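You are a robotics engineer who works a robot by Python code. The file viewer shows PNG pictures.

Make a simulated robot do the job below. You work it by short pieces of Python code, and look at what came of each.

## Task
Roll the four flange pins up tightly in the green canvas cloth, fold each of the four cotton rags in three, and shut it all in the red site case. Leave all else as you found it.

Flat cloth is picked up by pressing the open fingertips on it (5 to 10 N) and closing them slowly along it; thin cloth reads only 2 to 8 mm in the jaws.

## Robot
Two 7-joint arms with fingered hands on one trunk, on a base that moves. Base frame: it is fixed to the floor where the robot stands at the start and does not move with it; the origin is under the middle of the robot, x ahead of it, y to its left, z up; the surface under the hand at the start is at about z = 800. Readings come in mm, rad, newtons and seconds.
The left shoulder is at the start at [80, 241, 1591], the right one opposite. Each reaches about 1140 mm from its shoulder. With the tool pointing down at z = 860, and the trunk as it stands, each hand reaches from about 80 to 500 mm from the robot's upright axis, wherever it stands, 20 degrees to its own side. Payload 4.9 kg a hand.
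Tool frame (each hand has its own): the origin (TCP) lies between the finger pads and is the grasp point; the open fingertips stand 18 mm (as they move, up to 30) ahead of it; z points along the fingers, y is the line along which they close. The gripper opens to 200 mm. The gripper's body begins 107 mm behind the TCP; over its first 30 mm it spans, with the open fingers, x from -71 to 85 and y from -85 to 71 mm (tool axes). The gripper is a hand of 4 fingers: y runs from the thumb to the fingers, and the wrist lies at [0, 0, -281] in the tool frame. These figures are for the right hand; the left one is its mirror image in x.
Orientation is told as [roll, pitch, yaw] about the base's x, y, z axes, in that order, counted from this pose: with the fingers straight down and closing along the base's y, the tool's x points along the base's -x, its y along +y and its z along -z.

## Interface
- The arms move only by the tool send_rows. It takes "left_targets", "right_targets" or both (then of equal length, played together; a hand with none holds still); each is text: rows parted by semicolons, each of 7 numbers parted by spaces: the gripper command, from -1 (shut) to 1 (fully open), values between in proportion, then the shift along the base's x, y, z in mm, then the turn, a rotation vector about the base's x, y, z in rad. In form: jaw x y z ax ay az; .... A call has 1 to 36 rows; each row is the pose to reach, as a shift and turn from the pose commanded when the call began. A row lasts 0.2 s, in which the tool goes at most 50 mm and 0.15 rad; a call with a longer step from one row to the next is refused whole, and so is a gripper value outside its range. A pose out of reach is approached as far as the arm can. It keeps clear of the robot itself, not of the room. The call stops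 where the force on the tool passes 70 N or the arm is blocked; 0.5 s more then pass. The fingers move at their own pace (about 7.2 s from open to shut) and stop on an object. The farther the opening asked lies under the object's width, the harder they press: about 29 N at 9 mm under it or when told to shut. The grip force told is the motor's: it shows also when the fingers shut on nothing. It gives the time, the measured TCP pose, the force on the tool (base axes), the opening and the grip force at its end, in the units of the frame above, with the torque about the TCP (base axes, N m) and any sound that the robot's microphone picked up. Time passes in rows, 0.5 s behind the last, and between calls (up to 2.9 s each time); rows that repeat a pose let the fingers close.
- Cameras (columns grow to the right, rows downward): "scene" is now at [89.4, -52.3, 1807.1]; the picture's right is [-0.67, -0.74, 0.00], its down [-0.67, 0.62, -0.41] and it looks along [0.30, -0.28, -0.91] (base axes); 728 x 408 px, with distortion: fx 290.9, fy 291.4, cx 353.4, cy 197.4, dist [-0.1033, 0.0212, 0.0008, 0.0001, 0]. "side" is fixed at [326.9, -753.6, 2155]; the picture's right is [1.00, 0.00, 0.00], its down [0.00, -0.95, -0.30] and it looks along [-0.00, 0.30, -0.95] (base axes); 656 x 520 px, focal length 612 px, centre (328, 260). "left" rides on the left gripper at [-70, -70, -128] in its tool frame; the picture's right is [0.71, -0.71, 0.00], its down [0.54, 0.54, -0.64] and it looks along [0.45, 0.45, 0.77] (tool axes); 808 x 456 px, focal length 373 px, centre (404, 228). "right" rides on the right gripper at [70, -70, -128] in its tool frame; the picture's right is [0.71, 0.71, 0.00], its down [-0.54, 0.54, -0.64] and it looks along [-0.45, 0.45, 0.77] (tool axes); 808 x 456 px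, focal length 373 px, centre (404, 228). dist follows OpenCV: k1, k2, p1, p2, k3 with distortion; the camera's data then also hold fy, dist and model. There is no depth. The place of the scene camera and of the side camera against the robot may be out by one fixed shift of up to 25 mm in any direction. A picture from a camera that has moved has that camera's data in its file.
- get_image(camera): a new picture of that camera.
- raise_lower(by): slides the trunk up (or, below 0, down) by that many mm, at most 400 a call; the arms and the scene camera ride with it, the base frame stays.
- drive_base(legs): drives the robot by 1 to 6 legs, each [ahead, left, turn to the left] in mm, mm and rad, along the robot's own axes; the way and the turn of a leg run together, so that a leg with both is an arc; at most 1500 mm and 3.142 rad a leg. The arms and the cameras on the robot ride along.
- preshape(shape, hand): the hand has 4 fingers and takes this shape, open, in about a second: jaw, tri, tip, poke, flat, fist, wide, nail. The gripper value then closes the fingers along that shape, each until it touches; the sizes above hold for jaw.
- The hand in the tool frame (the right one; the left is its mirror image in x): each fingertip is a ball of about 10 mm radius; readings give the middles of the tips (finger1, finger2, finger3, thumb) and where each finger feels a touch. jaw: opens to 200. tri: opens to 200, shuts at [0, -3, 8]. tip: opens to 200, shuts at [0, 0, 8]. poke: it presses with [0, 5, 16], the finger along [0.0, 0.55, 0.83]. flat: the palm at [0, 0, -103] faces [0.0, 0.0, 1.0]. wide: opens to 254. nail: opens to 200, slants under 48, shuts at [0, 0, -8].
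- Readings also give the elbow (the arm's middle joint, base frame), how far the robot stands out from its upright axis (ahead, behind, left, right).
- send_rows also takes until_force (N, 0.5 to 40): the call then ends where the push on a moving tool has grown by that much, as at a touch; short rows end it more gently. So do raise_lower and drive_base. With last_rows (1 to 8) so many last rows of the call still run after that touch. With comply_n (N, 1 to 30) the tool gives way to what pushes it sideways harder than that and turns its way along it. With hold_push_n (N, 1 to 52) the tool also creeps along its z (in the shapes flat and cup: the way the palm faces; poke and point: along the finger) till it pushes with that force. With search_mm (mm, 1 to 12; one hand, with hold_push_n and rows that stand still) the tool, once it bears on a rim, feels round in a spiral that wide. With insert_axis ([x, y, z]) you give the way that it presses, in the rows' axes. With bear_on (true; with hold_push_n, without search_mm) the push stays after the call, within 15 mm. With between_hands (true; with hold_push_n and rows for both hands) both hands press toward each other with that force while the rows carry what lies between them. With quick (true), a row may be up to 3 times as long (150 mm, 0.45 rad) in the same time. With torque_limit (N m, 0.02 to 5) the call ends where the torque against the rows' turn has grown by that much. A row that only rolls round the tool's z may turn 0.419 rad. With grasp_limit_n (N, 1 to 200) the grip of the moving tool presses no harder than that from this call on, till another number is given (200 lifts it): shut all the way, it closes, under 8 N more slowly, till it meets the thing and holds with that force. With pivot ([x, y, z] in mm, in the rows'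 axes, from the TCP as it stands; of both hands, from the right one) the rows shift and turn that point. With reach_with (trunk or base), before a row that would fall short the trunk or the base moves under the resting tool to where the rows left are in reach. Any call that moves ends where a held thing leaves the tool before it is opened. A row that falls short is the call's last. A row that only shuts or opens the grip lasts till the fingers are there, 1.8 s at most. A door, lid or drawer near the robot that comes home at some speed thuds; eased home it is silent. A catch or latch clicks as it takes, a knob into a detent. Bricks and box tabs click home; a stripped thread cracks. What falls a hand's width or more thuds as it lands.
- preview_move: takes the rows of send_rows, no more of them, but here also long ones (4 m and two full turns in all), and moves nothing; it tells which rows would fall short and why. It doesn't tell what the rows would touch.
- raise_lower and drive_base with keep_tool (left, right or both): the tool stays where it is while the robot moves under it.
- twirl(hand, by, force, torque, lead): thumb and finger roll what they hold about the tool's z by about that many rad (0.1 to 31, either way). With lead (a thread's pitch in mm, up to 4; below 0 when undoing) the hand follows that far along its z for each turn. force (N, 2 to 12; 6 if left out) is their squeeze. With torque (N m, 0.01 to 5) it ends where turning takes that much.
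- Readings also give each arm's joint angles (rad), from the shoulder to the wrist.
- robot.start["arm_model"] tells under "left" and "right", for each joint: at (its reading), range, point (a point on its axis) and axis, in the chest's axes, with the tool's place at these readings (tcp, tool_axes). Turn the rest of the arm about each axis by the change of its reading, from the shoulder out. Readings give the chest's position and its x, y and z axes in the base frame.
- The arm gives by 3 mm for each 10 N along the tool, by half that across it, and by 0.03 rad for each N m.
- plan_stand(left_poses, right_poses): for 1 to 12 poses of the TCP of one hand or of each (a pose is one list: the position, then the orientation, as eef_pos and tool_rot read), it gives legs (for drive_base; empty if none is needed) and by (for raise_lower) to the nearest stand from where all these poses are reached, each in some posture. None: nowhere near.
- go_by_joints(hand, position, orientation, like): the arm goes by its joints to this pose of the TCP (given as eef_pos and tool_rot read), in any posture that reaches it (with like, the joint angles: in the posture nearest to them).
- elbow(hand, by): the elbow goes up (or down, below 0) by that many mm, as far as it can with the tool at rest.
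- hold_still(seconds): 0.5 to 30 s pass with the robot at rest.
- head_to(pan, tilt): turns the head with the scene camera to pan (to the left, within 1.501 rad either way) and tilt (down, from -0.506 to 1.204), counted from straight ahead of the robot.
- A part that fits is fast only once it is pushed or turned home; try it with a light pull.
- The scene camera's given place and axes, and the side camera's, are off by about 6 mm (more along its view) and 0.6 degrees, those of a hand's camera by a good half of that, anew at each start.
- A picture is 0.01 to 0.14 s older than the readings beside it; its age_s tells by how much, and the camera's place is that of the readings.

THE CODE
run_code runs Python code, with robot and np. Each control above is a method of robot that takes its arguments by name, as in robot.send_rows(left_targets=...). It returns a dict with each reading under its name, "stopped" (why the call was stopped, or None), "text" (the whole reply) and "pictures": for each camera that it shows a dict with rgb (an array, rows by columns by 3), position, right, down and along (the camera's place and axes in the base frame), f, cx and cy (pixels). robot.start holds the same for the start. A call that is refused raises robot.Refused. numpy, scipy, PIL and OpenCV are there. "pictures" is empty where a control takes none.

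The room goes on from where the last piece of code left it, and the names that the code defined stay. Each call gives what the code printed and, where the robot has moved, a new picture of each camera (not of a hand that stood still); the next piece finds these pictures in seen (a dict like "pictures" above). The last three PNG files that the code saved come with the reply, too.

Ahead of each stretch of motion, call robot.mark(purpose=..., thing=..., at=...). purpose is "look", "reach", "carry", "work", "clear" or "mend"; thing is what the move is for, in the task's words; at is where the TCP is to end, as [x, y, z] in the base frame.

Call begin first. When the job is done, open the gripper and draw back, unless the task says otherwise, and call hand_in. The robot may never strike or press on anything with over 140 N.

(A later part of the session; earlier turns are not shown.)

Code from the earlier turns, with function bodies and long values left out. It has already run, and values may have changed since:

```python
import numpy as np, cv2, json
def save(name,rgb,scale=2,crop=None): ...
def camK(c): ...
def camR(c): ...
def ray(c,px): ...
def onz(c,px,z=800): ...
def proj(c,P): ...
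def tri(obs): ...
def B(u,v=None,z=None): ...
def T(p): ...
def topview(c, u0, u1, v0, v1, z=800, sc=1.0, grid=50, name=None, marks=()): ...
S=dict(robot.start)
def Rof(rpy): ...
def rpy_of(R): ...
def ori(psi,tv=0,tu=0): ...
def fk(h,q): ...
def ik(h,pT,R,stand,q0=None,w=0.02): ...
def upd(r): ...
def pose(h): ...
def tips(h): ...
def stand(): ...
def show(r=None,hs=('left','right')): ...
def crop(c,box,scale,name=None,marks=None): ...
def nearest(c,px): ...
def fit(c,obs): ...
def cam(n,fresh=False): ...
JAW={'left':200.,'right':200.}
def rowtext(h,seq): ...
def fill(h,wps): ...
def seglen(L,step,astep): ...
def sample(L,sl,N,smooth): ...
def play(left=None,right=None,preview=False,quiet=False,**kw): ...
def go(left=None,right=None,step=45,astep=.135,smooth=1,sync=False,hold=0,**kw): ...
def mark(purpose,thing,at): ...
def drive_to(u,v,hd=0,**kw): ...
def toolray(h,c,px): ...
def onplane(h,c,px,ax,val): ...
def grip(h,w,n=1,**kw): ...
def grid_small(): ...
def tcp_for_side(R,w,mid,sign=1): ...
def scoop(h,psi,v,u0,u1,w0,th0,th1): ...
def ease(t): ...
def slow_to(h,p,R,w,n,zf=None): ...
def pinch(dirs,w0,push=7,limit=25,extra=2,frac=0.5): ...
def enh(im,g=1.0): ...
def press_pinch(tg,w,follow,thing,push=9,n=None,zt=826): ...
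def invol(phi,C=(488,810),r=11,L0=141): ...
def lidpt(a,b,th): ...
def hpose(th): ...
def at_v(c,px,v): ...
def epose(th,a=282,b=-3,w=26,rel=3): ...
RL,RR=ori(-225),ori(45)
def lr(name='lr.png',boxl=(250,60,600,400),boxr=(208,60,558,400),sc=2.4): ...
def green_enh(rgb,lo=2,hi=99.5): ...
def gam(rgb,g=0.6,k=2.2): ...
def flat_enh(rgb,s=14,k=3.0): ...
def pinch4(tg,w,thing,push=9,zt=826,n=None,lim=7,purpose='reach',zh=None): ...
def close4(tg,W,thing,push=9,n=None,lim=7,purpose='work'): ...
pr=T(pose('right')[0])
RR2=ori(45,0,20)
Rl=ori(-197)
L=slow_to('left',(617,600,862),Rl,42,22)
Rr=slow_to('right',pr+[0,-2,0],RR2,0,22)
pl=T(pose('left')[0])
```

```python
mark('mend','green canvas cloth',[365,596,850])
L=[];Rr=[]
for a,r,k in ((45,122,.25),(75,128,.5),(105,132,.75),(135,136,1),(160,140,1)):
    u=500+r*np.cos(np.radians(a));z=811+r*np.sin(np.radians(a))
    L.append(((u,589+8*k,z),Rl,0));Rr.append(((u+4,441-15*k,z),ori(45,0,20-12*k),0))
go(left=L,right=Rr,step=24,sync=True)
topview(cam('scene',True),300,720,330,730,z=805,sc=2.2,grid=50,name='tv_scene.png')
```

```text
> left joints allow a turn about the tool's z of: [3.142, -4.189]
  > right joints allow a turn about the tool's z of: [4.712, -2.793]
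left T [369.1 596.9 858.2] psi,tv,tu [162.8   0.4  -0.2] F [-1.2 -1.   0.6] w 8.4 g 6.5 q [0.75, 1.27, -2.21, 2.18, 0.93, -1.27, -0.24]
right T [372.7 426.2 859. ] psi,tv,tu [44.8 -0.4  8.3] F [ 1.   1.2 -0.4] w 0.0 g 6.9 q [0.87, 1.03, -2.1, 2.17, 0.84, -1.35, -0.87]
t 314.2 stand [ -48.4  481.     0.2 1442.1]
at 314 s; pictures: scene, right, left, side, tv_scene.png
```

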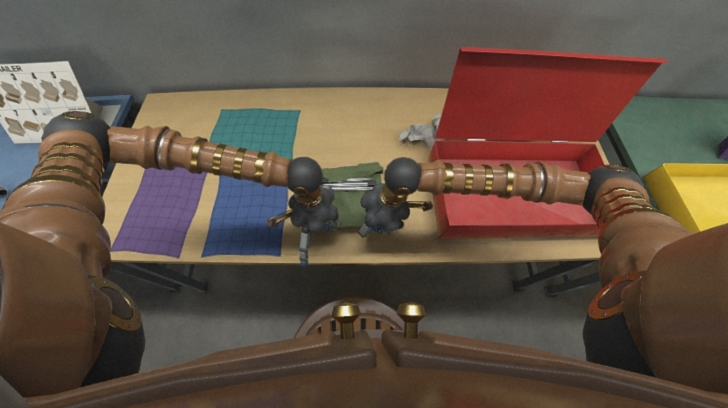

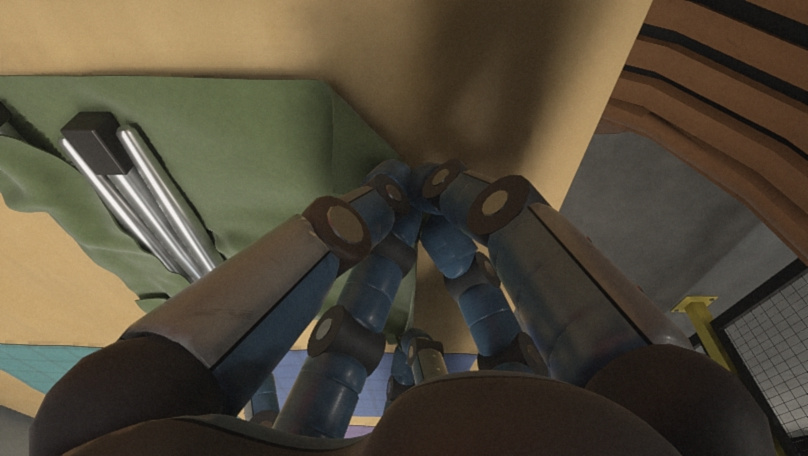

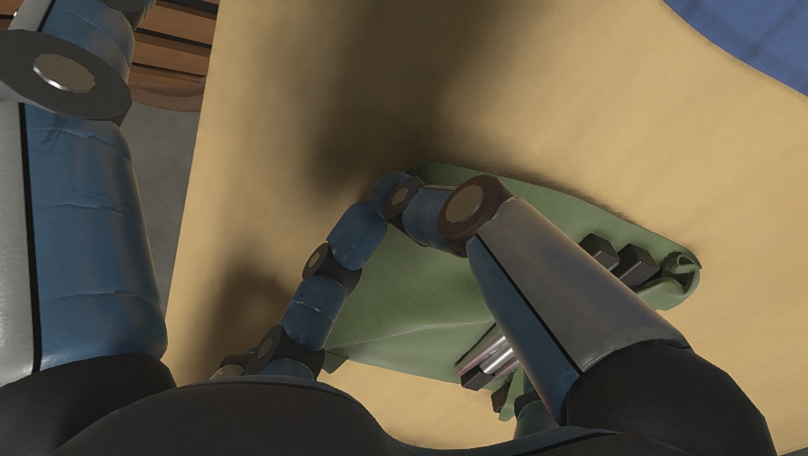

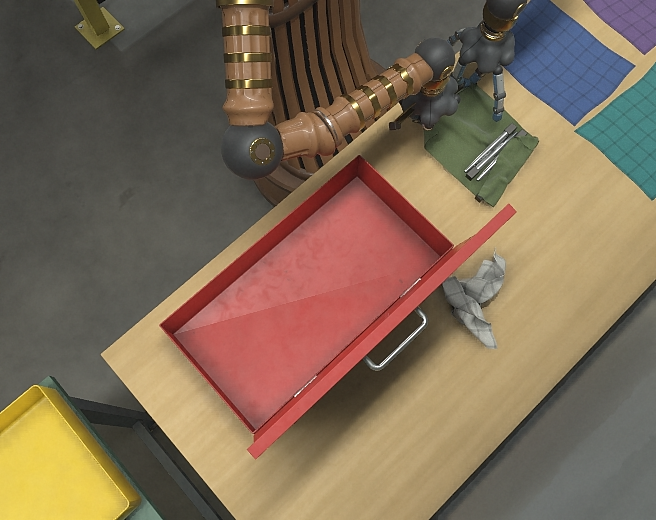

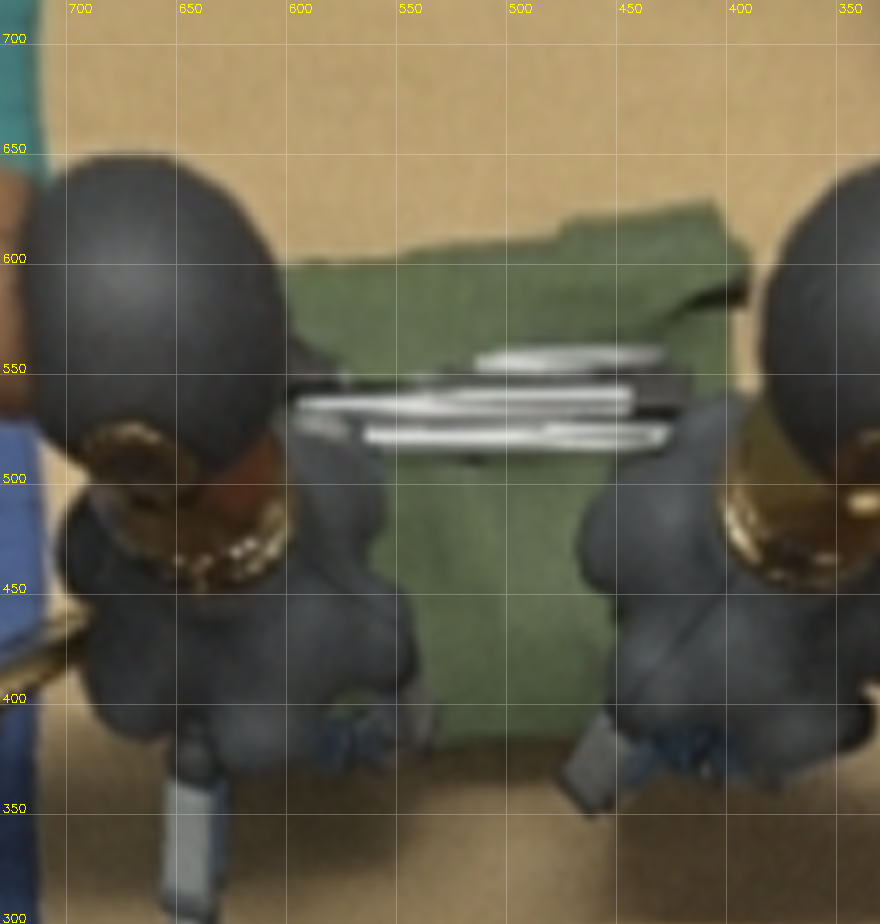

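```python
mark('mend','green canvas cloth',[342,598,826])
go(left=[((352,598,838),Rl,0),((342,599,826),Rl,0)],right=[((356,425,838),ori(45,0,4),0),((346,424,828),ori(45,0,0),0)],step=14,sync=True)
mark('clear','green canvas cloth',[400,640,930])
pl=T(pose('left')[0]);pr=T(pose('right')[0])
n=7
play(left=[(pl+np.array([-6,12,0])*ease((i+1)/n),Rl,42) for i in range(n)],right=[(pr+np.array([-6,-12,0])*ease((i+1)/n),RR,42) for i in range(n)],quiet=True)
go(left=[((336,620,870),Rl,42),((420,680,930),Rl,42)],right=[((340,405,870),RR,42),((420,360,930),ori(25),42)],step=35)
topview(cam('scene',True),300,720,330,730,z=805,sc=2.2,grid=50,name='tv_scene.png')
topview(cam('left',True),300,680,440,700,z=805,sc=2.6,grid=20,name='tvl.png')
topview(cam('right',True),300,680,340,600,z=805,sc=2.6,grid=20,name='tvr.png')
```

```text
> left joints allow a turn about the tool's z of: [3.142, -4.189]
  > right joints allow a turn about the tool's z of: [4.538, -2.793]
left T [341.6 599.1 826.6] psi,tv,tu [163.3  -0.1   0.4] F [0.6 0.4 0.2] w 8.4 g 7.6 q [0.76, 1.21, -2.29, 2.18, 0.83, -1.27, -0.19]
right T [345.4 423.9 828.1] psi,tv,tu [45.   0.2 -0.1] F [ 0.2  1.2 -0.6] w 0.0 g 6.8 q [0.76, 1.0, -2.14, 2.13, 0.79, -1.47, -0.78]
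t 315.7 stand [ -48.4  481.     0.2 1442.2]
  > left joints allow a turn about the tool's z of: [2.793, -4.014]
  > right joints allow a turn about the tool's z of: [4.014, -2.793]
left T [419.5 680.5 930.1] psi,tv,tu [162.8  -0.1  -0.2] F [-1.6 -0.4  0.8] w 42.0 g 0.0 q [0.92, 1.46, -2.13, 2.24, 1.12, -1.22, -0.44]
right T [420.2 360.2 930.6] psi,tv,tu [25.1 -0.5  0.1] F [-0.7  1.  -1.6] w 40.9 g 0.0 q [0.9, 1.09, -1.92, 2.21, 0.98, -1.6, -0.62]
t 319.6 stand [ -48.4  481.     0.2 1442.1]
at 320 s; pictures: scene, right, left, side, tv_scene.png, tvl.png, tvr.png
```

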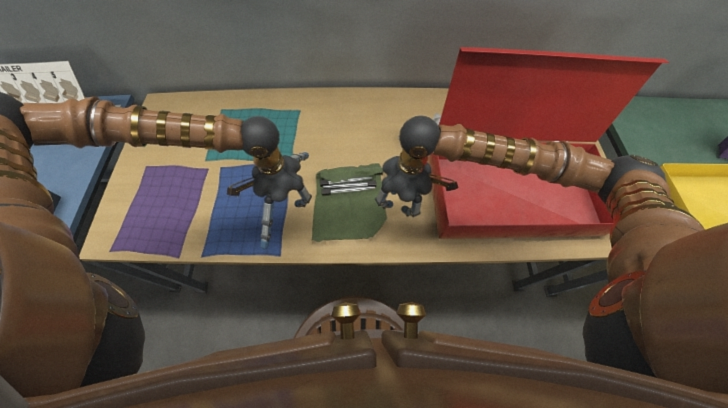

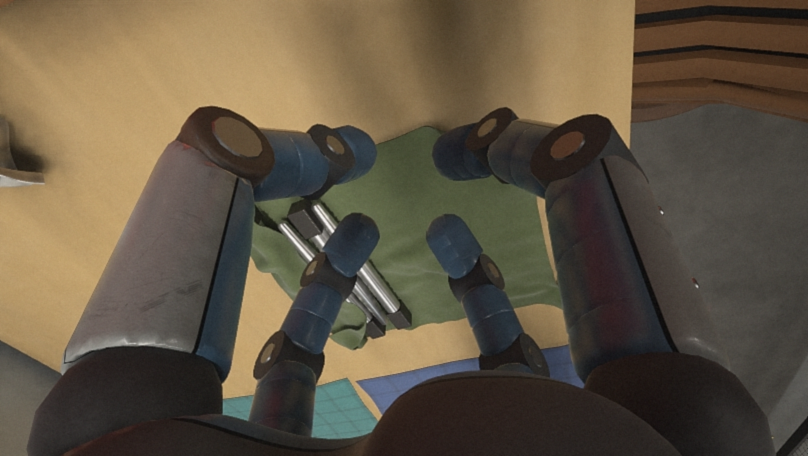

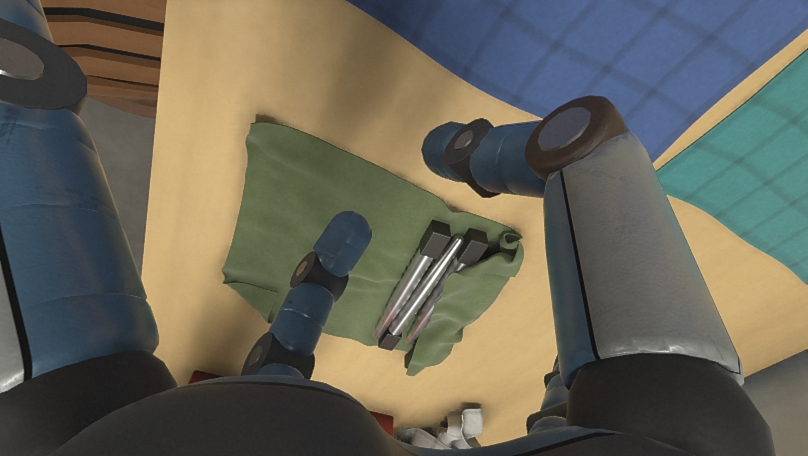

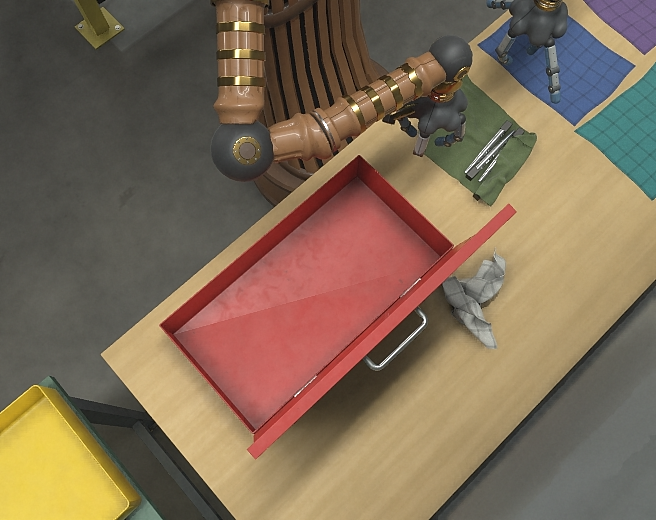

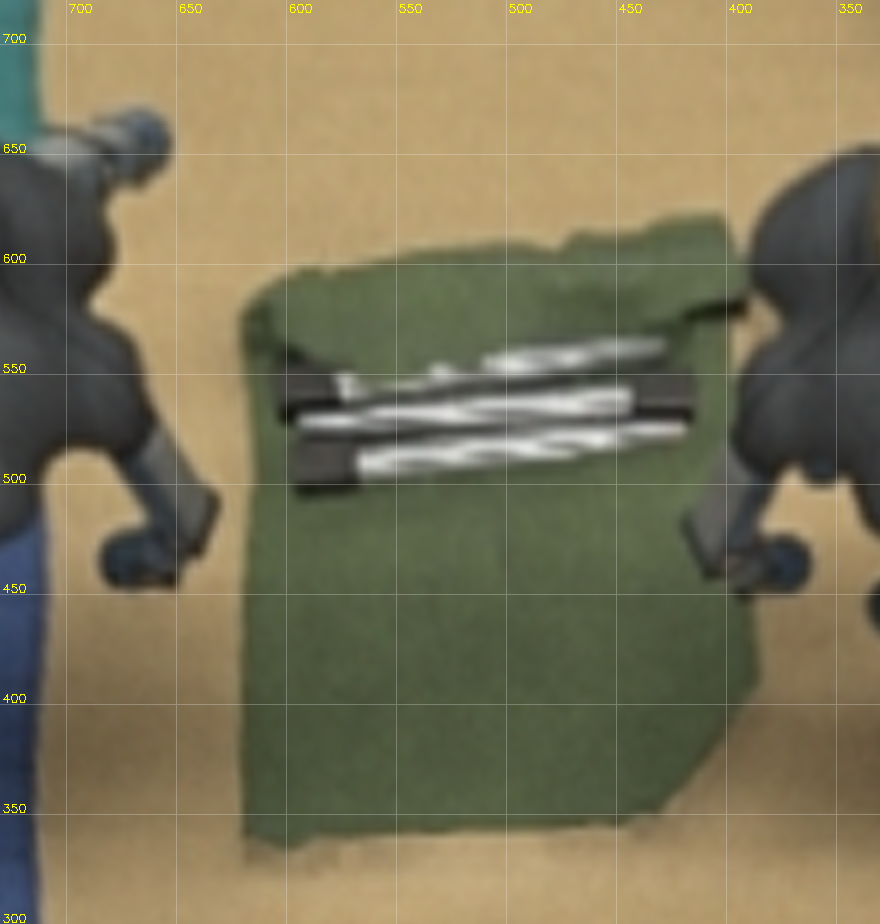

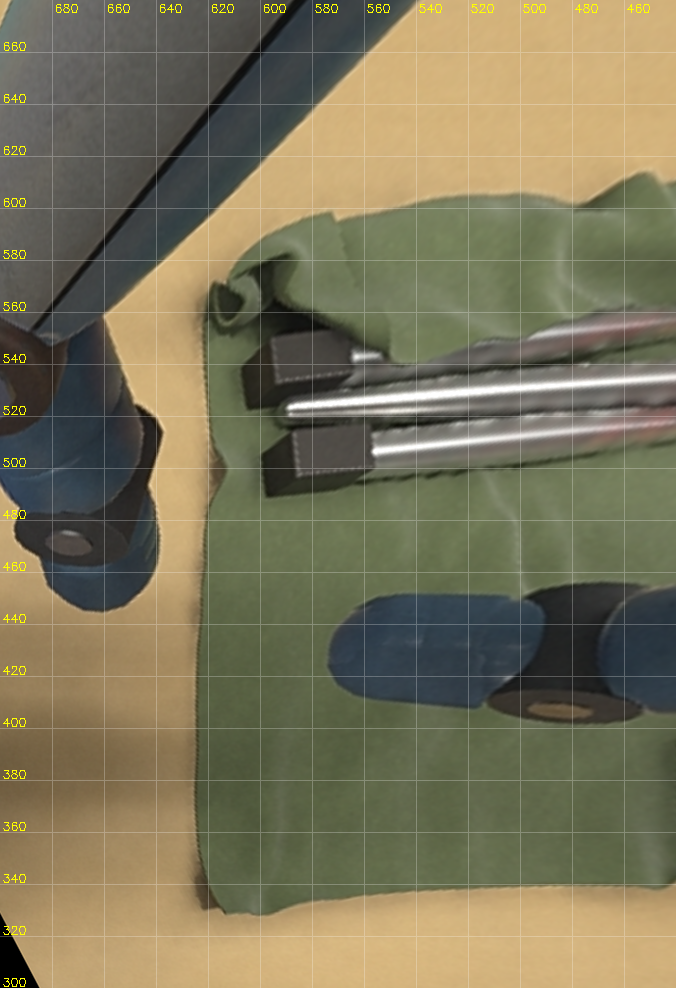

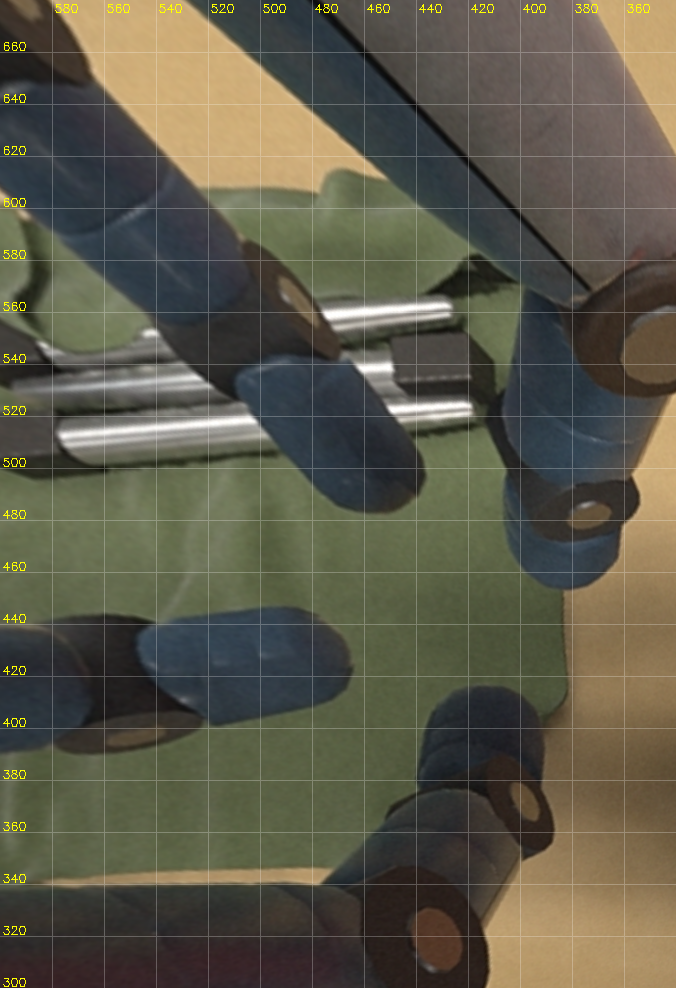

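```python
upd(robot.preshape(shape='tip',hand='right'));JAW['right']=200
mark('mend','green canvas cloth',[585,400,830])
Rr=ori(20);Rl=ori(-200)
play(left=slow_to('left',(560,630,890),Rl,42,22),right=slow_to('right',(580,372,895),Rr,42,22),quiet=True)
show()
def avgimg(n,k=4):
    c=cam(n,True);c=dict(c);c['rgb']=np.mean([cam(n,True)['rgb'].astype(np.float32) for i in range(k)],0).astype(np.uint8);return c
cl,cr=avgimg('left'),avgimg('right')
topview(cl,470,650,480,660,z=812,sc=4.5,grid=20,name='tvl.png')
topview(cr,470,650,360,540,z=812,sc=4.5,grid=20,name='tvr.png')
lr(boxl=(230,60,530,360),boxr=(280,60,580,360),sc=2.8)
```

```text
left T [560.3 629.8 889.9] psi,tv,tu [160.2   0.   -0. ] F [-1.3 -0.2  0.4] w 42.0 g 0.0 q [0.68, 1.39, -2.04, 1.8, 1.26, -1.17, -0.69]
right T [580.1 371.1 895. ] psi,tv,tu [19.8  0.1 -0. ] F [-1.1  0.3 -1.7] w 42.4 g 0.0 q [0.7, 1.09, -1.74, 1.73, 1.07, -1.49, -0.81]
t 325.5 stand [ -48.4  481.     0.2 1442.9]
at 326 s; pictures: scene, right, left, side, tvl.png, tvr.png, lr.png
```

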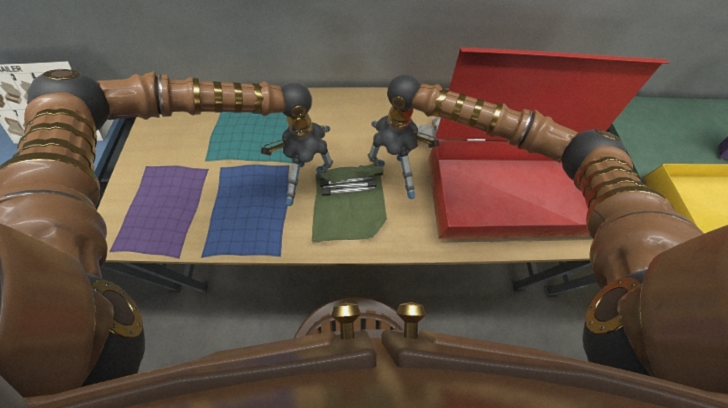

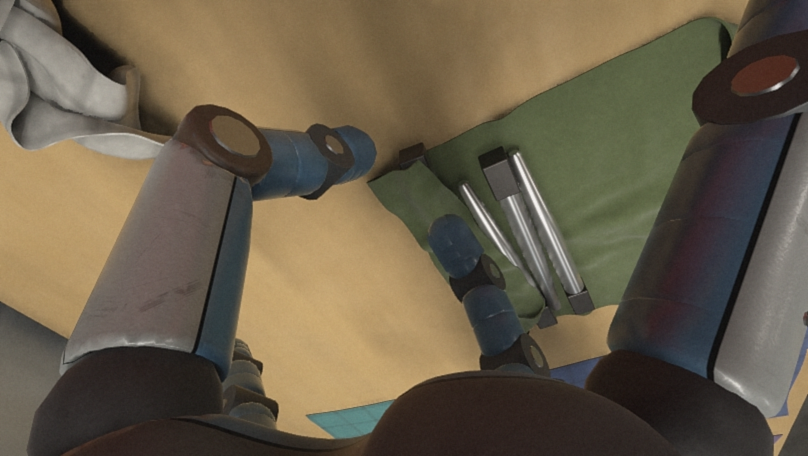

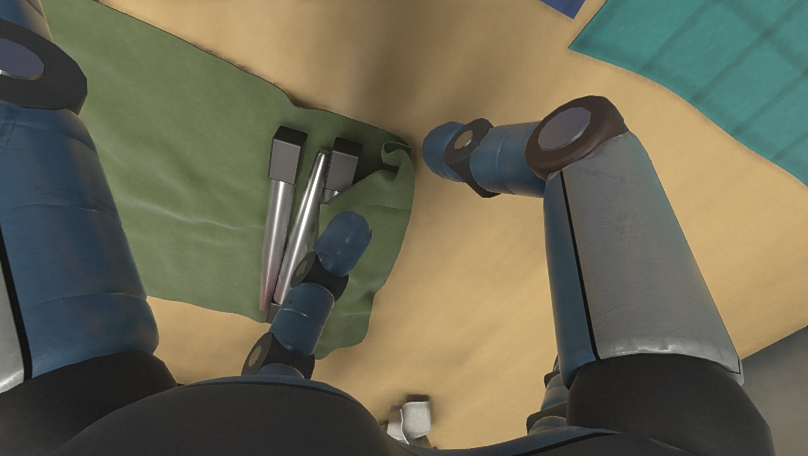

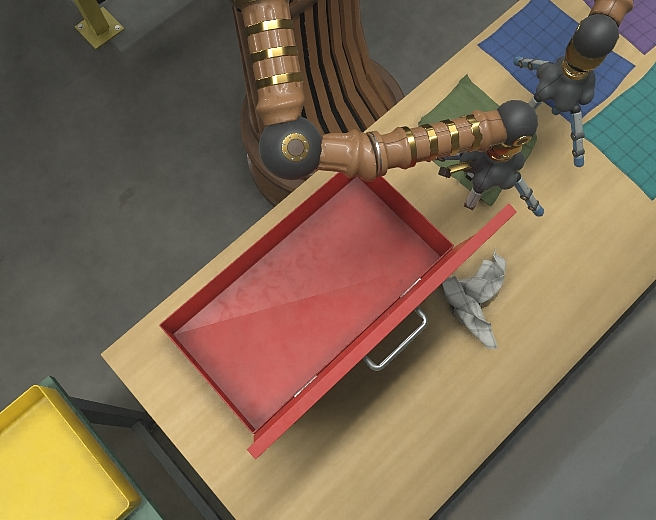

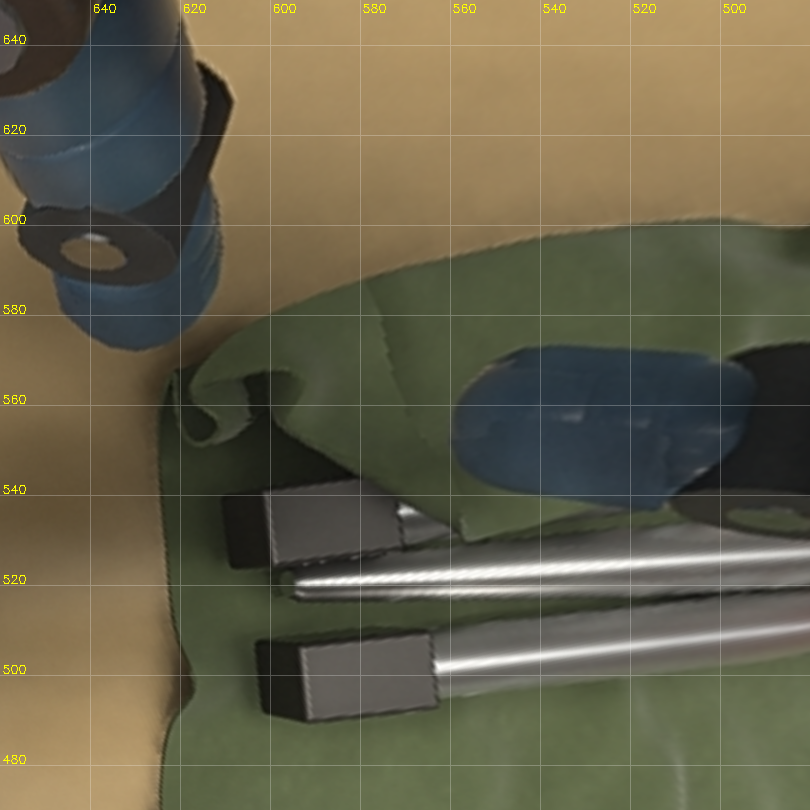

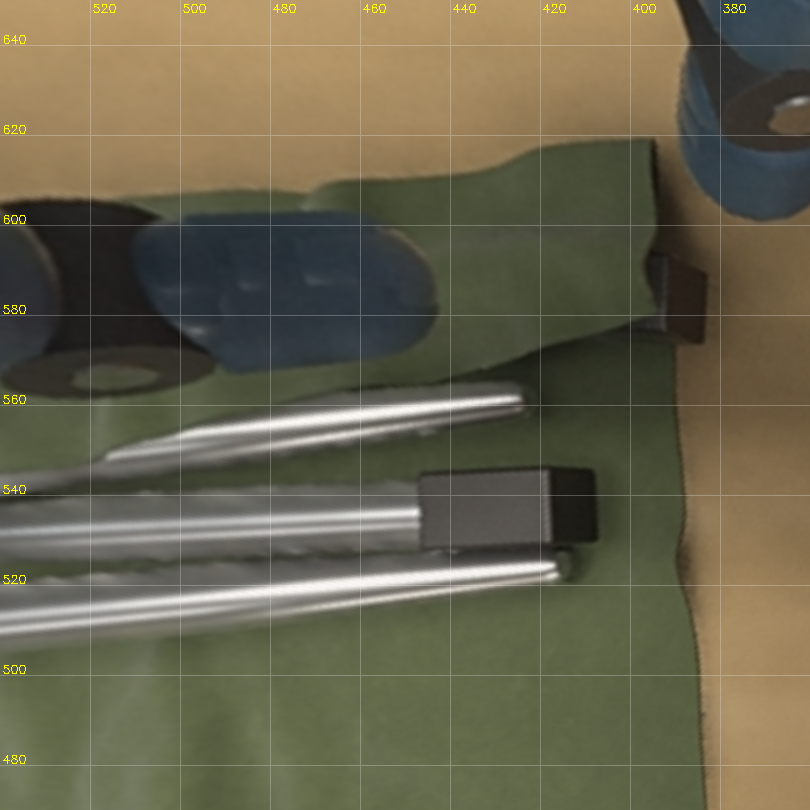

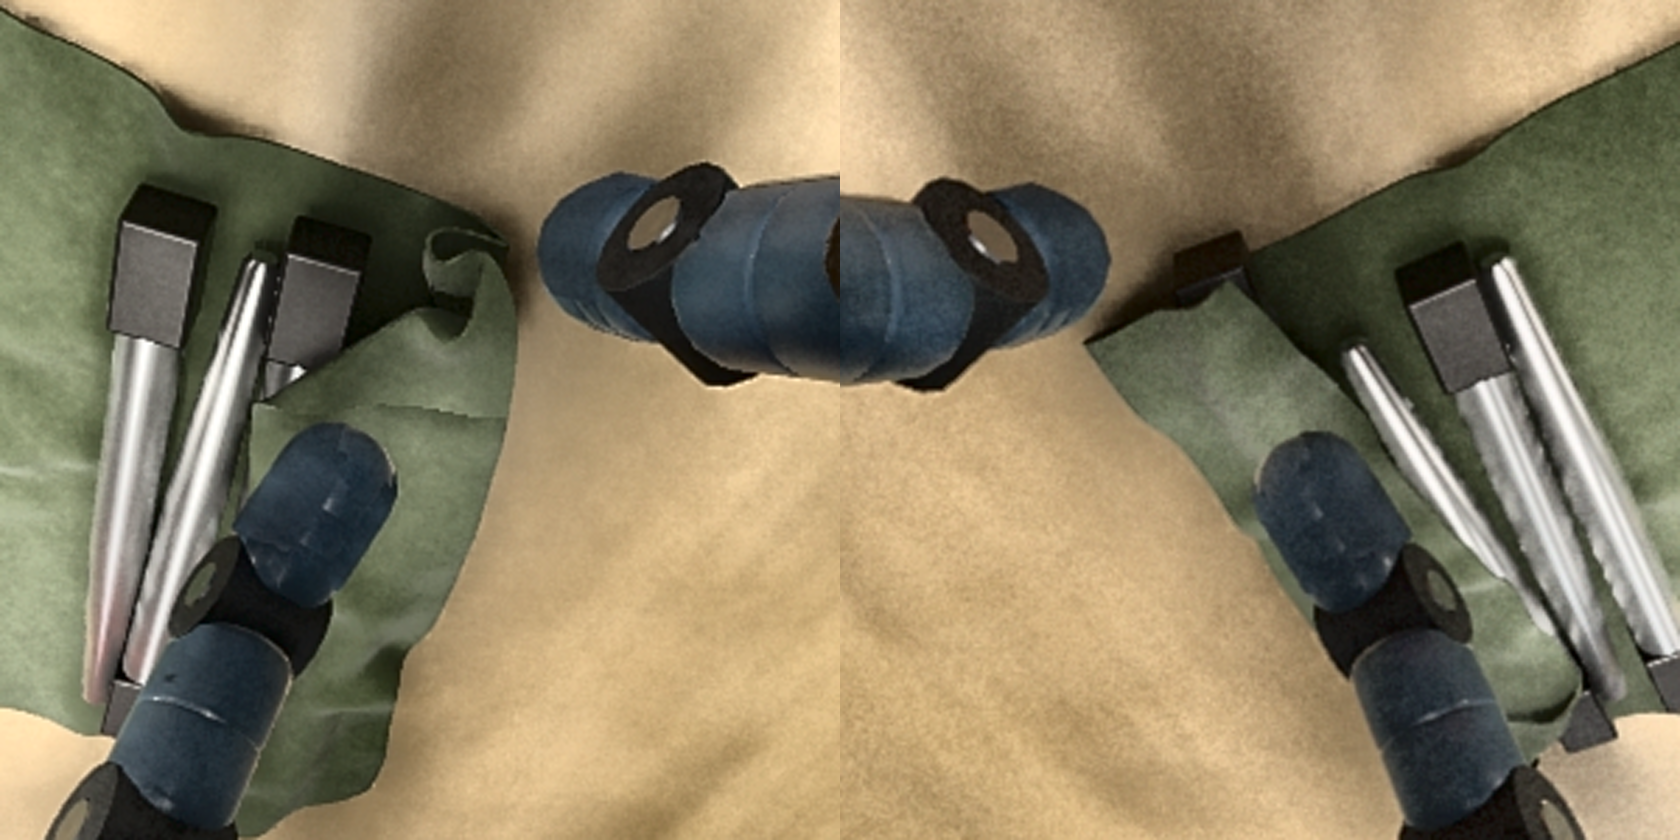

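```python
Rr=ori(10,0,-1.5)
go(right=[((580,425,872),Rr,42)],step=25,quiet=True)
press_pinch({'right':((580,436),Rr,(0,1))},42,0,'green canvas cloth',push=6,zt=846)
pr=T(pose('right')[0])
mark('mend','green canvas cloth',[610,430,868])
go(right=[(pr+[6,0,18],Rr,0),(pr+[28,-6,30],Rr,0)],step=12)
lr(boxl=(200,100,520,420),boxr=(280,60,600,380),sc=2.6)
```

```text
{'right': (np.float64(836.9), np.float64(6.3))}
  > left_mean force: [-1.45, 0.64, 0.46]
  > right_mean force: [0.74, 2.75, 6.76]
  > right joints allow a turn about the tool's z of: [4.189, -2.618]
right T [579.7 436.7 839.6] psi,tv,tu [ 9.7 -0.1 -1.7] F [-1.6  2.9  6.5] w 0.0 g 6.7 q [0.53, 1.0, -1.73, 1.58, 0.98, -1.47, -0.6]
t 334.0 stand [ -48.4  481.     0.2 1441.6]
right [[116.3, -0.1, 5.8], [0.8, 6.4, 12.1], [-122.3, 0.5, 4.2], [-0.2, -8.4, 11.6]]
  > right joints allow a turn about the tool's z of: [4.189, -2.443]
right T [607.6 430.4 867.4] psi,tv,tu [10.2 -0.  -1.2] F [-0.5  1.1 -1.2] w 0.0 g 3.2 q [0.52, 1.04, -1.68, 1.56, 1.03, -1.49, -0.65]
t 335.7 stand [ -48.4  481.     0.2 1441.6]
at 337 s; pictures: scene, right, side, lr.png
```

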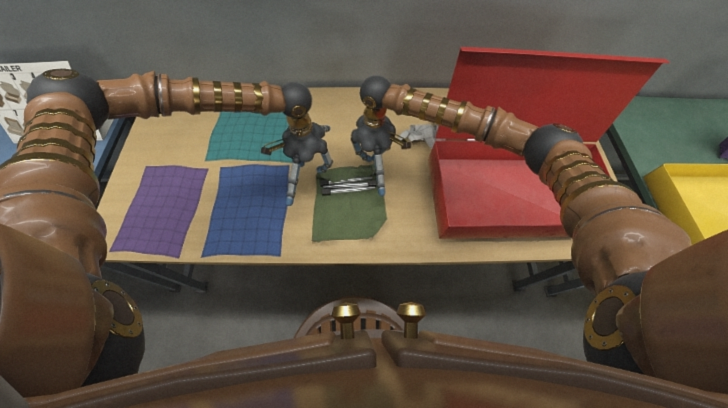

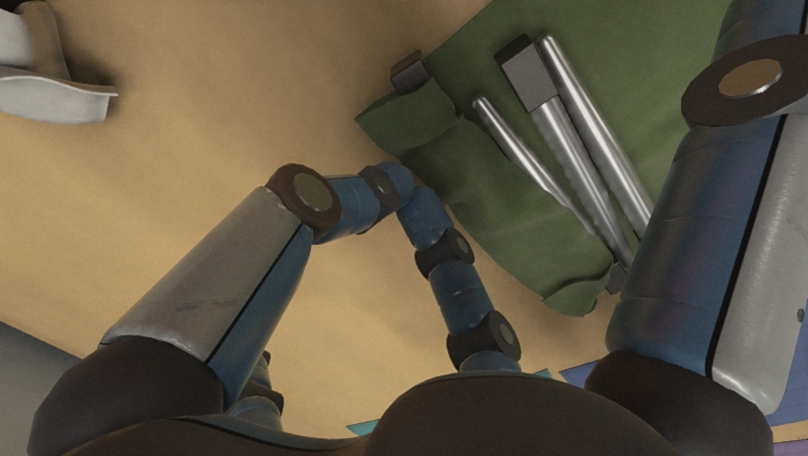

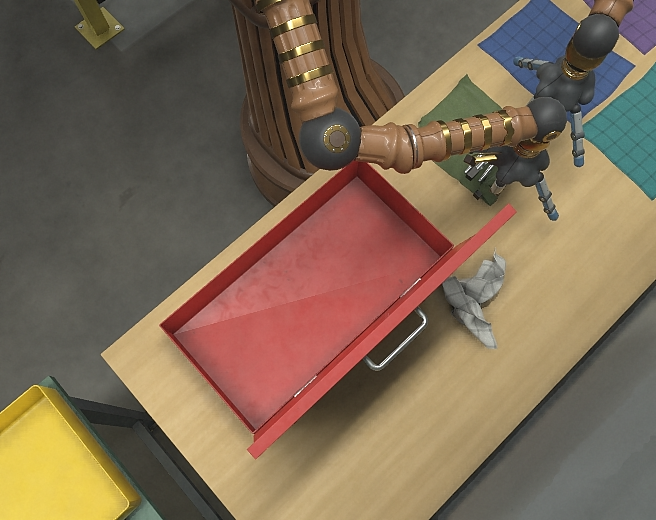

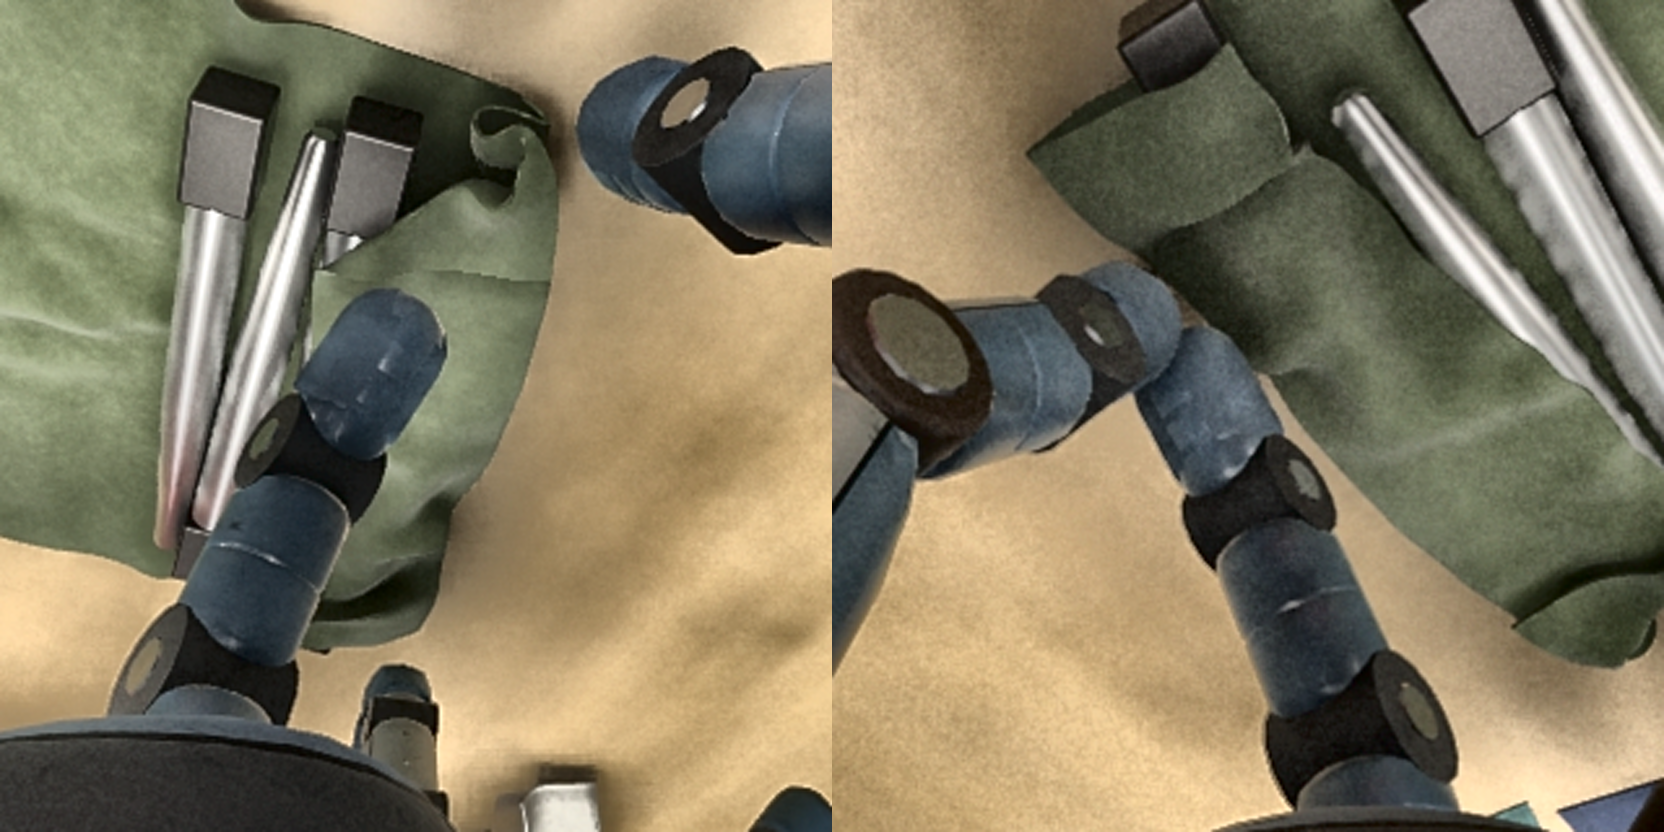

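```python
mark('mend','flange pin',[580,379,821])
Rr=ori(8)
go(right=[((596,385,866),Rr,26),((589,346,850),Rr,26),((589,344,822),Rr,26)],step=22,quiet=True)
print(tips('right'))
play(right=slow_to('right',(583,378,821.5),Rr,26,8),until_force=10)
print(tips('right'))
go(right=[((586,362,826),Rr,26),((588,350,875),Rr,42),((570,340,905),ori(20),42)],step=25,quiet=True)
cl,cr=avgimg('left'),avgimg('right')
topview(cl,470,650,480,660,z=812,sc=4,grid=20,name='tvl.png')
topview(cr,470,650,360,600,z=812,sc=4,grid=20,name='tvr.png')
```

```text
[[452.3 324.1 827.1]
 [585.1 366.3 814.3]
 [731.  364.1 832.6]
 [592.3 320.9 814.1]]
  > right_touch: [-, [-1.6, 42.5, 3.7], -, -]
  > right joints allow a turn about the tool's z of: [4.189, -2.443]
right T [583.2 377.9 822.2] psi,tv,tu [7.7 0.2 0.4] F [ 0.2 -0.8  1.1] w 25.4 g 0.0 q [0.67, 0.98, -1.76, 1.6, 0.97, -1.43, -0.68]
t 341.9 stand [ -48.4  481.     0.2 1441.7]
[[438.7 358.3 835.5]
 [580.  401.6 813.5]
 [725.7 396.8 832.7]
 [586.5 354.9 814.2]]
at 344 s; pictures: scene, right, side, tvl.png, tvr.png
```

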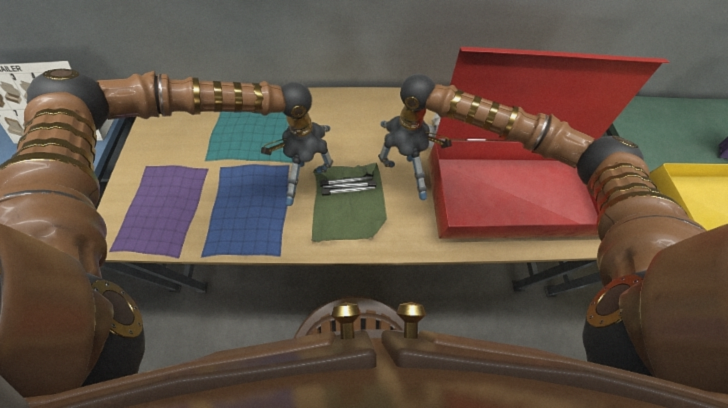

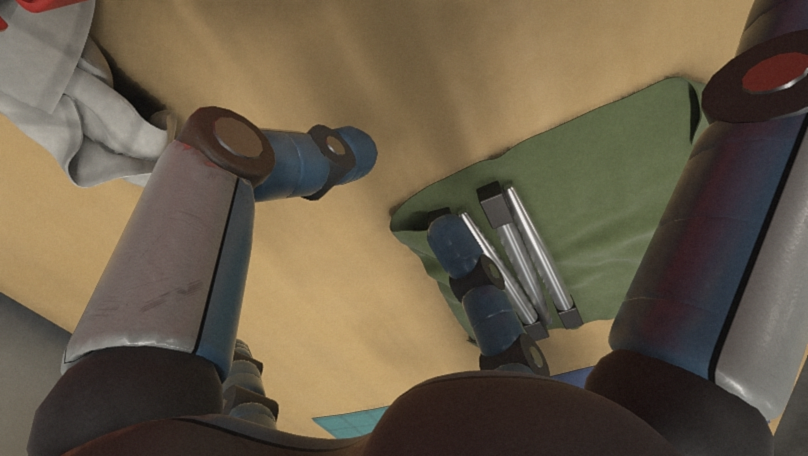

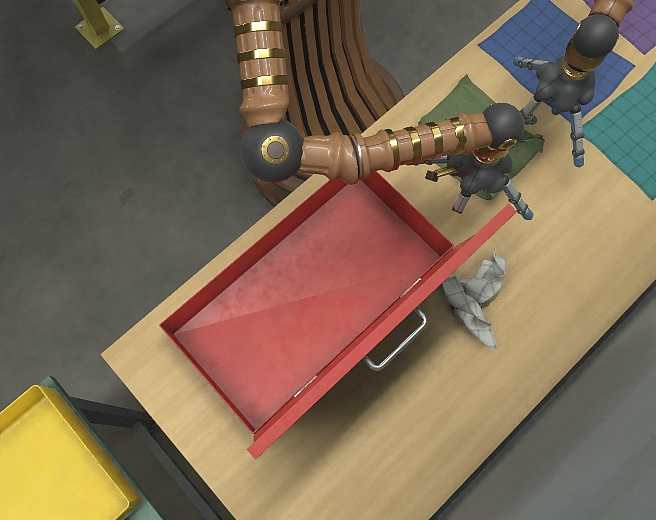

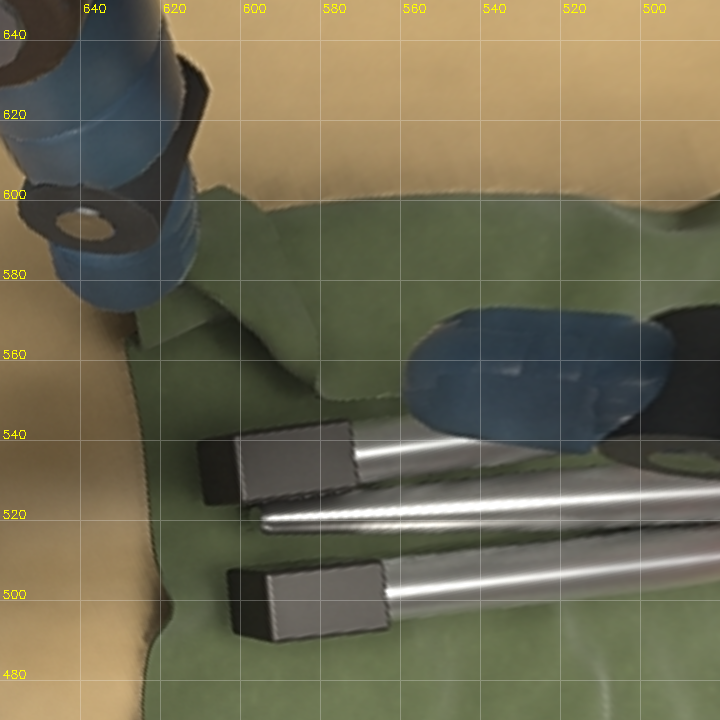

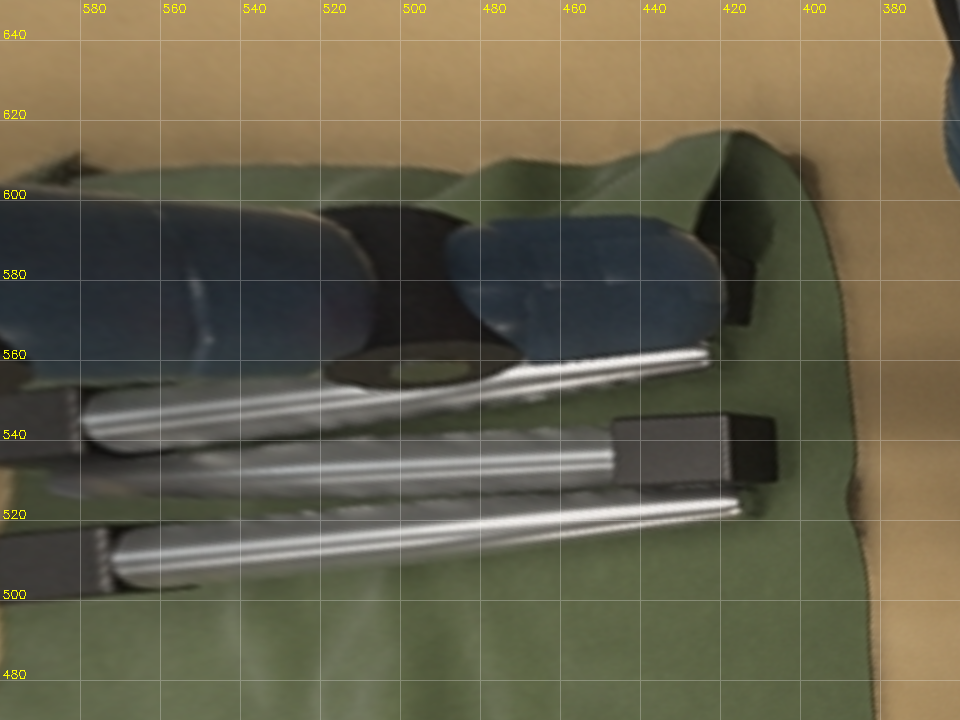

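```python
lr(boxl=(230,90,490,380),boxr=(340,140,600,430),sc=3.2)
topview(avgimg('scene'),440,680,350,680,z=808,sc=2.8,grid=50,name='tv_scene.png')
```

```text
at 344 s; pictures: lr.png, tv_scene.png
```

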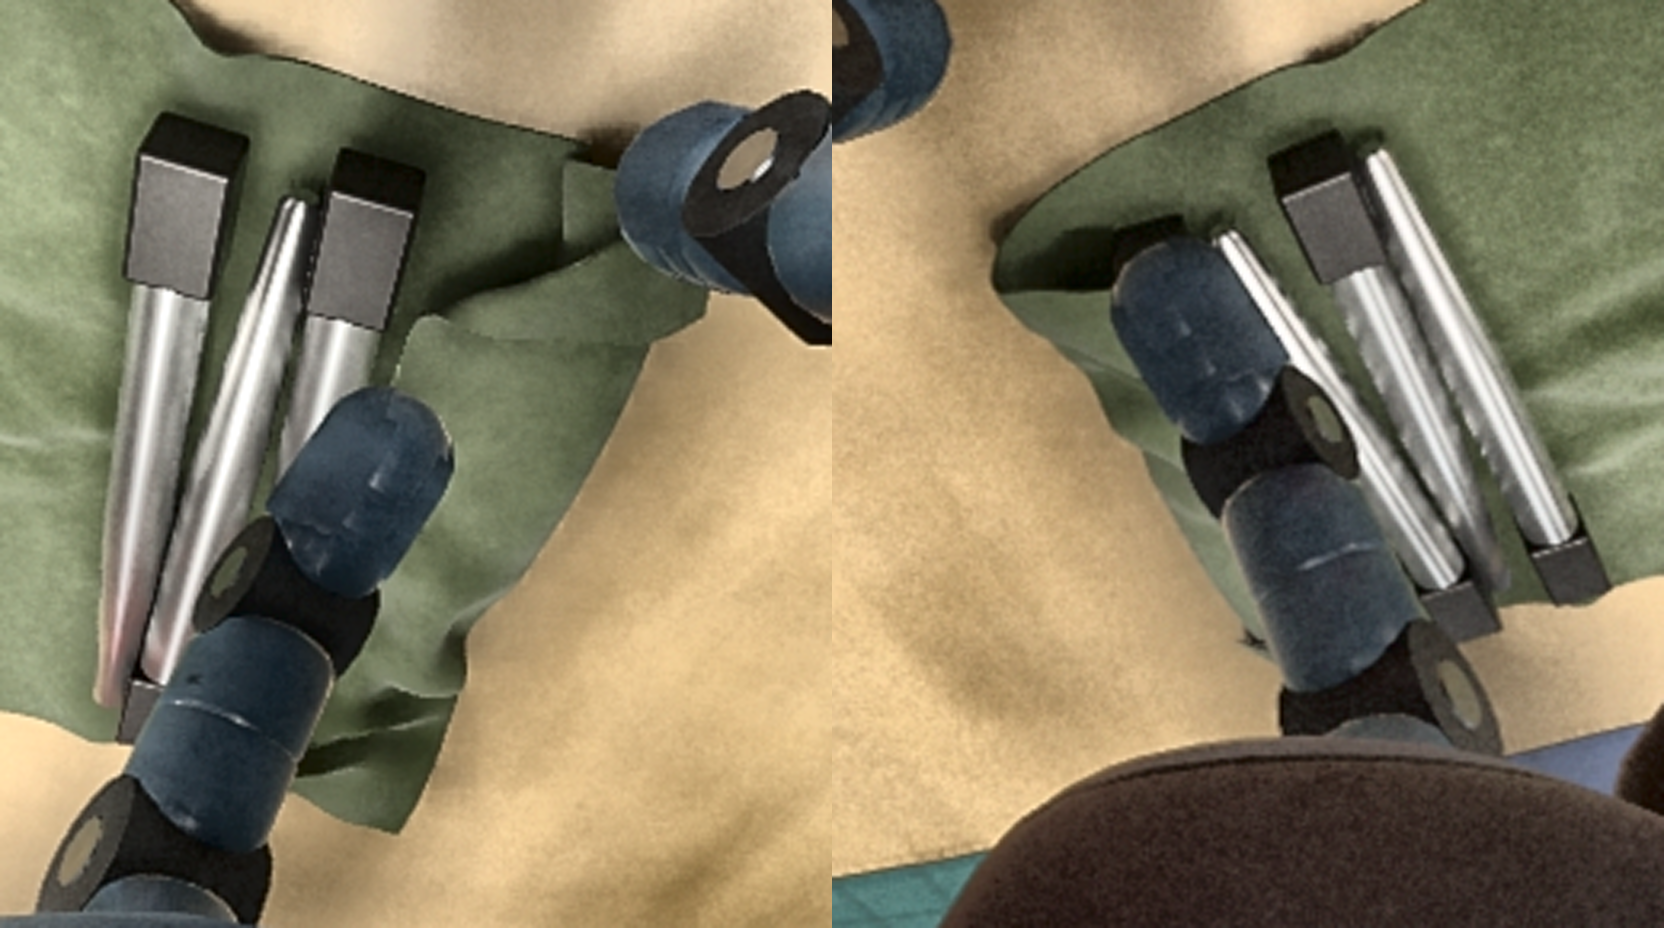

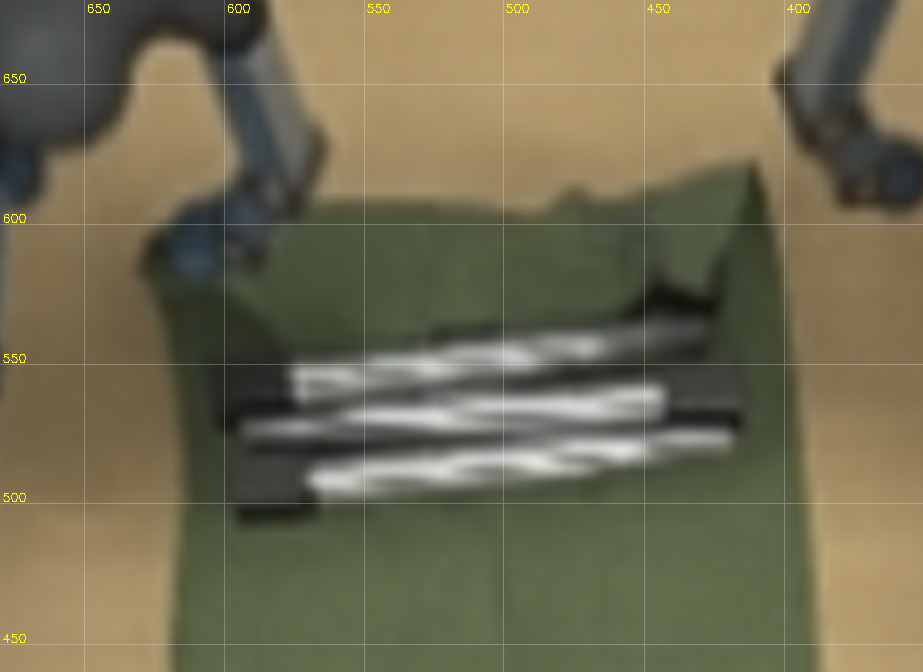

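```python
Rl=ori(-180)
mark('mend','flange pins',[560,515,822])
L=slow_to('left',(470,518,868),Rl,110,14);Rr=slow_to('right',(520,312,915),ori(20),42,14)
play(left=L,right=Rr,quiet=True)
go(left=[((470,516,822.5),Rl,110)],step=18,quiet=True)
print(tips('left'))
play(left=slow_to('left',(560,516,822.5),Rl,110,18),until_force=12)
topview(avgimg('left'),500,720,380,680,z=808,sc=3,grid=20,name='tvl.png')
topview(avgimg('right'),500,720,360,660,z=808,sc=3,grid=20,name='tvr.png')
```

```text
[[323.6 516.2 836.8]
 [469.4 453.  814.1]
 [614.8 517.3 834.7]
 [469.4 581.5 814.2]]
  > left_touch: [-, [8.1, 65.6, 12.8], -, [8.8, -64.9, 7.3]]
  > left joints allow a turn about the tool's z of: [2.793, -3.84]
left T [559.8 515.6 822.8] psi,tv,tu [179.6  -0.1  -0.2] F [-4.1 -0.1 -0.6] w 109.8 g 0.1 q [0.45, 1.22, -1.98, 1.6, 1.17, -1.19, -0.28]
t 353.1 stand [ -48.4  481.     0.2 1442.5]
at 355 s; pictures: scene, right, left, side, tvl.png, tvr.png
```

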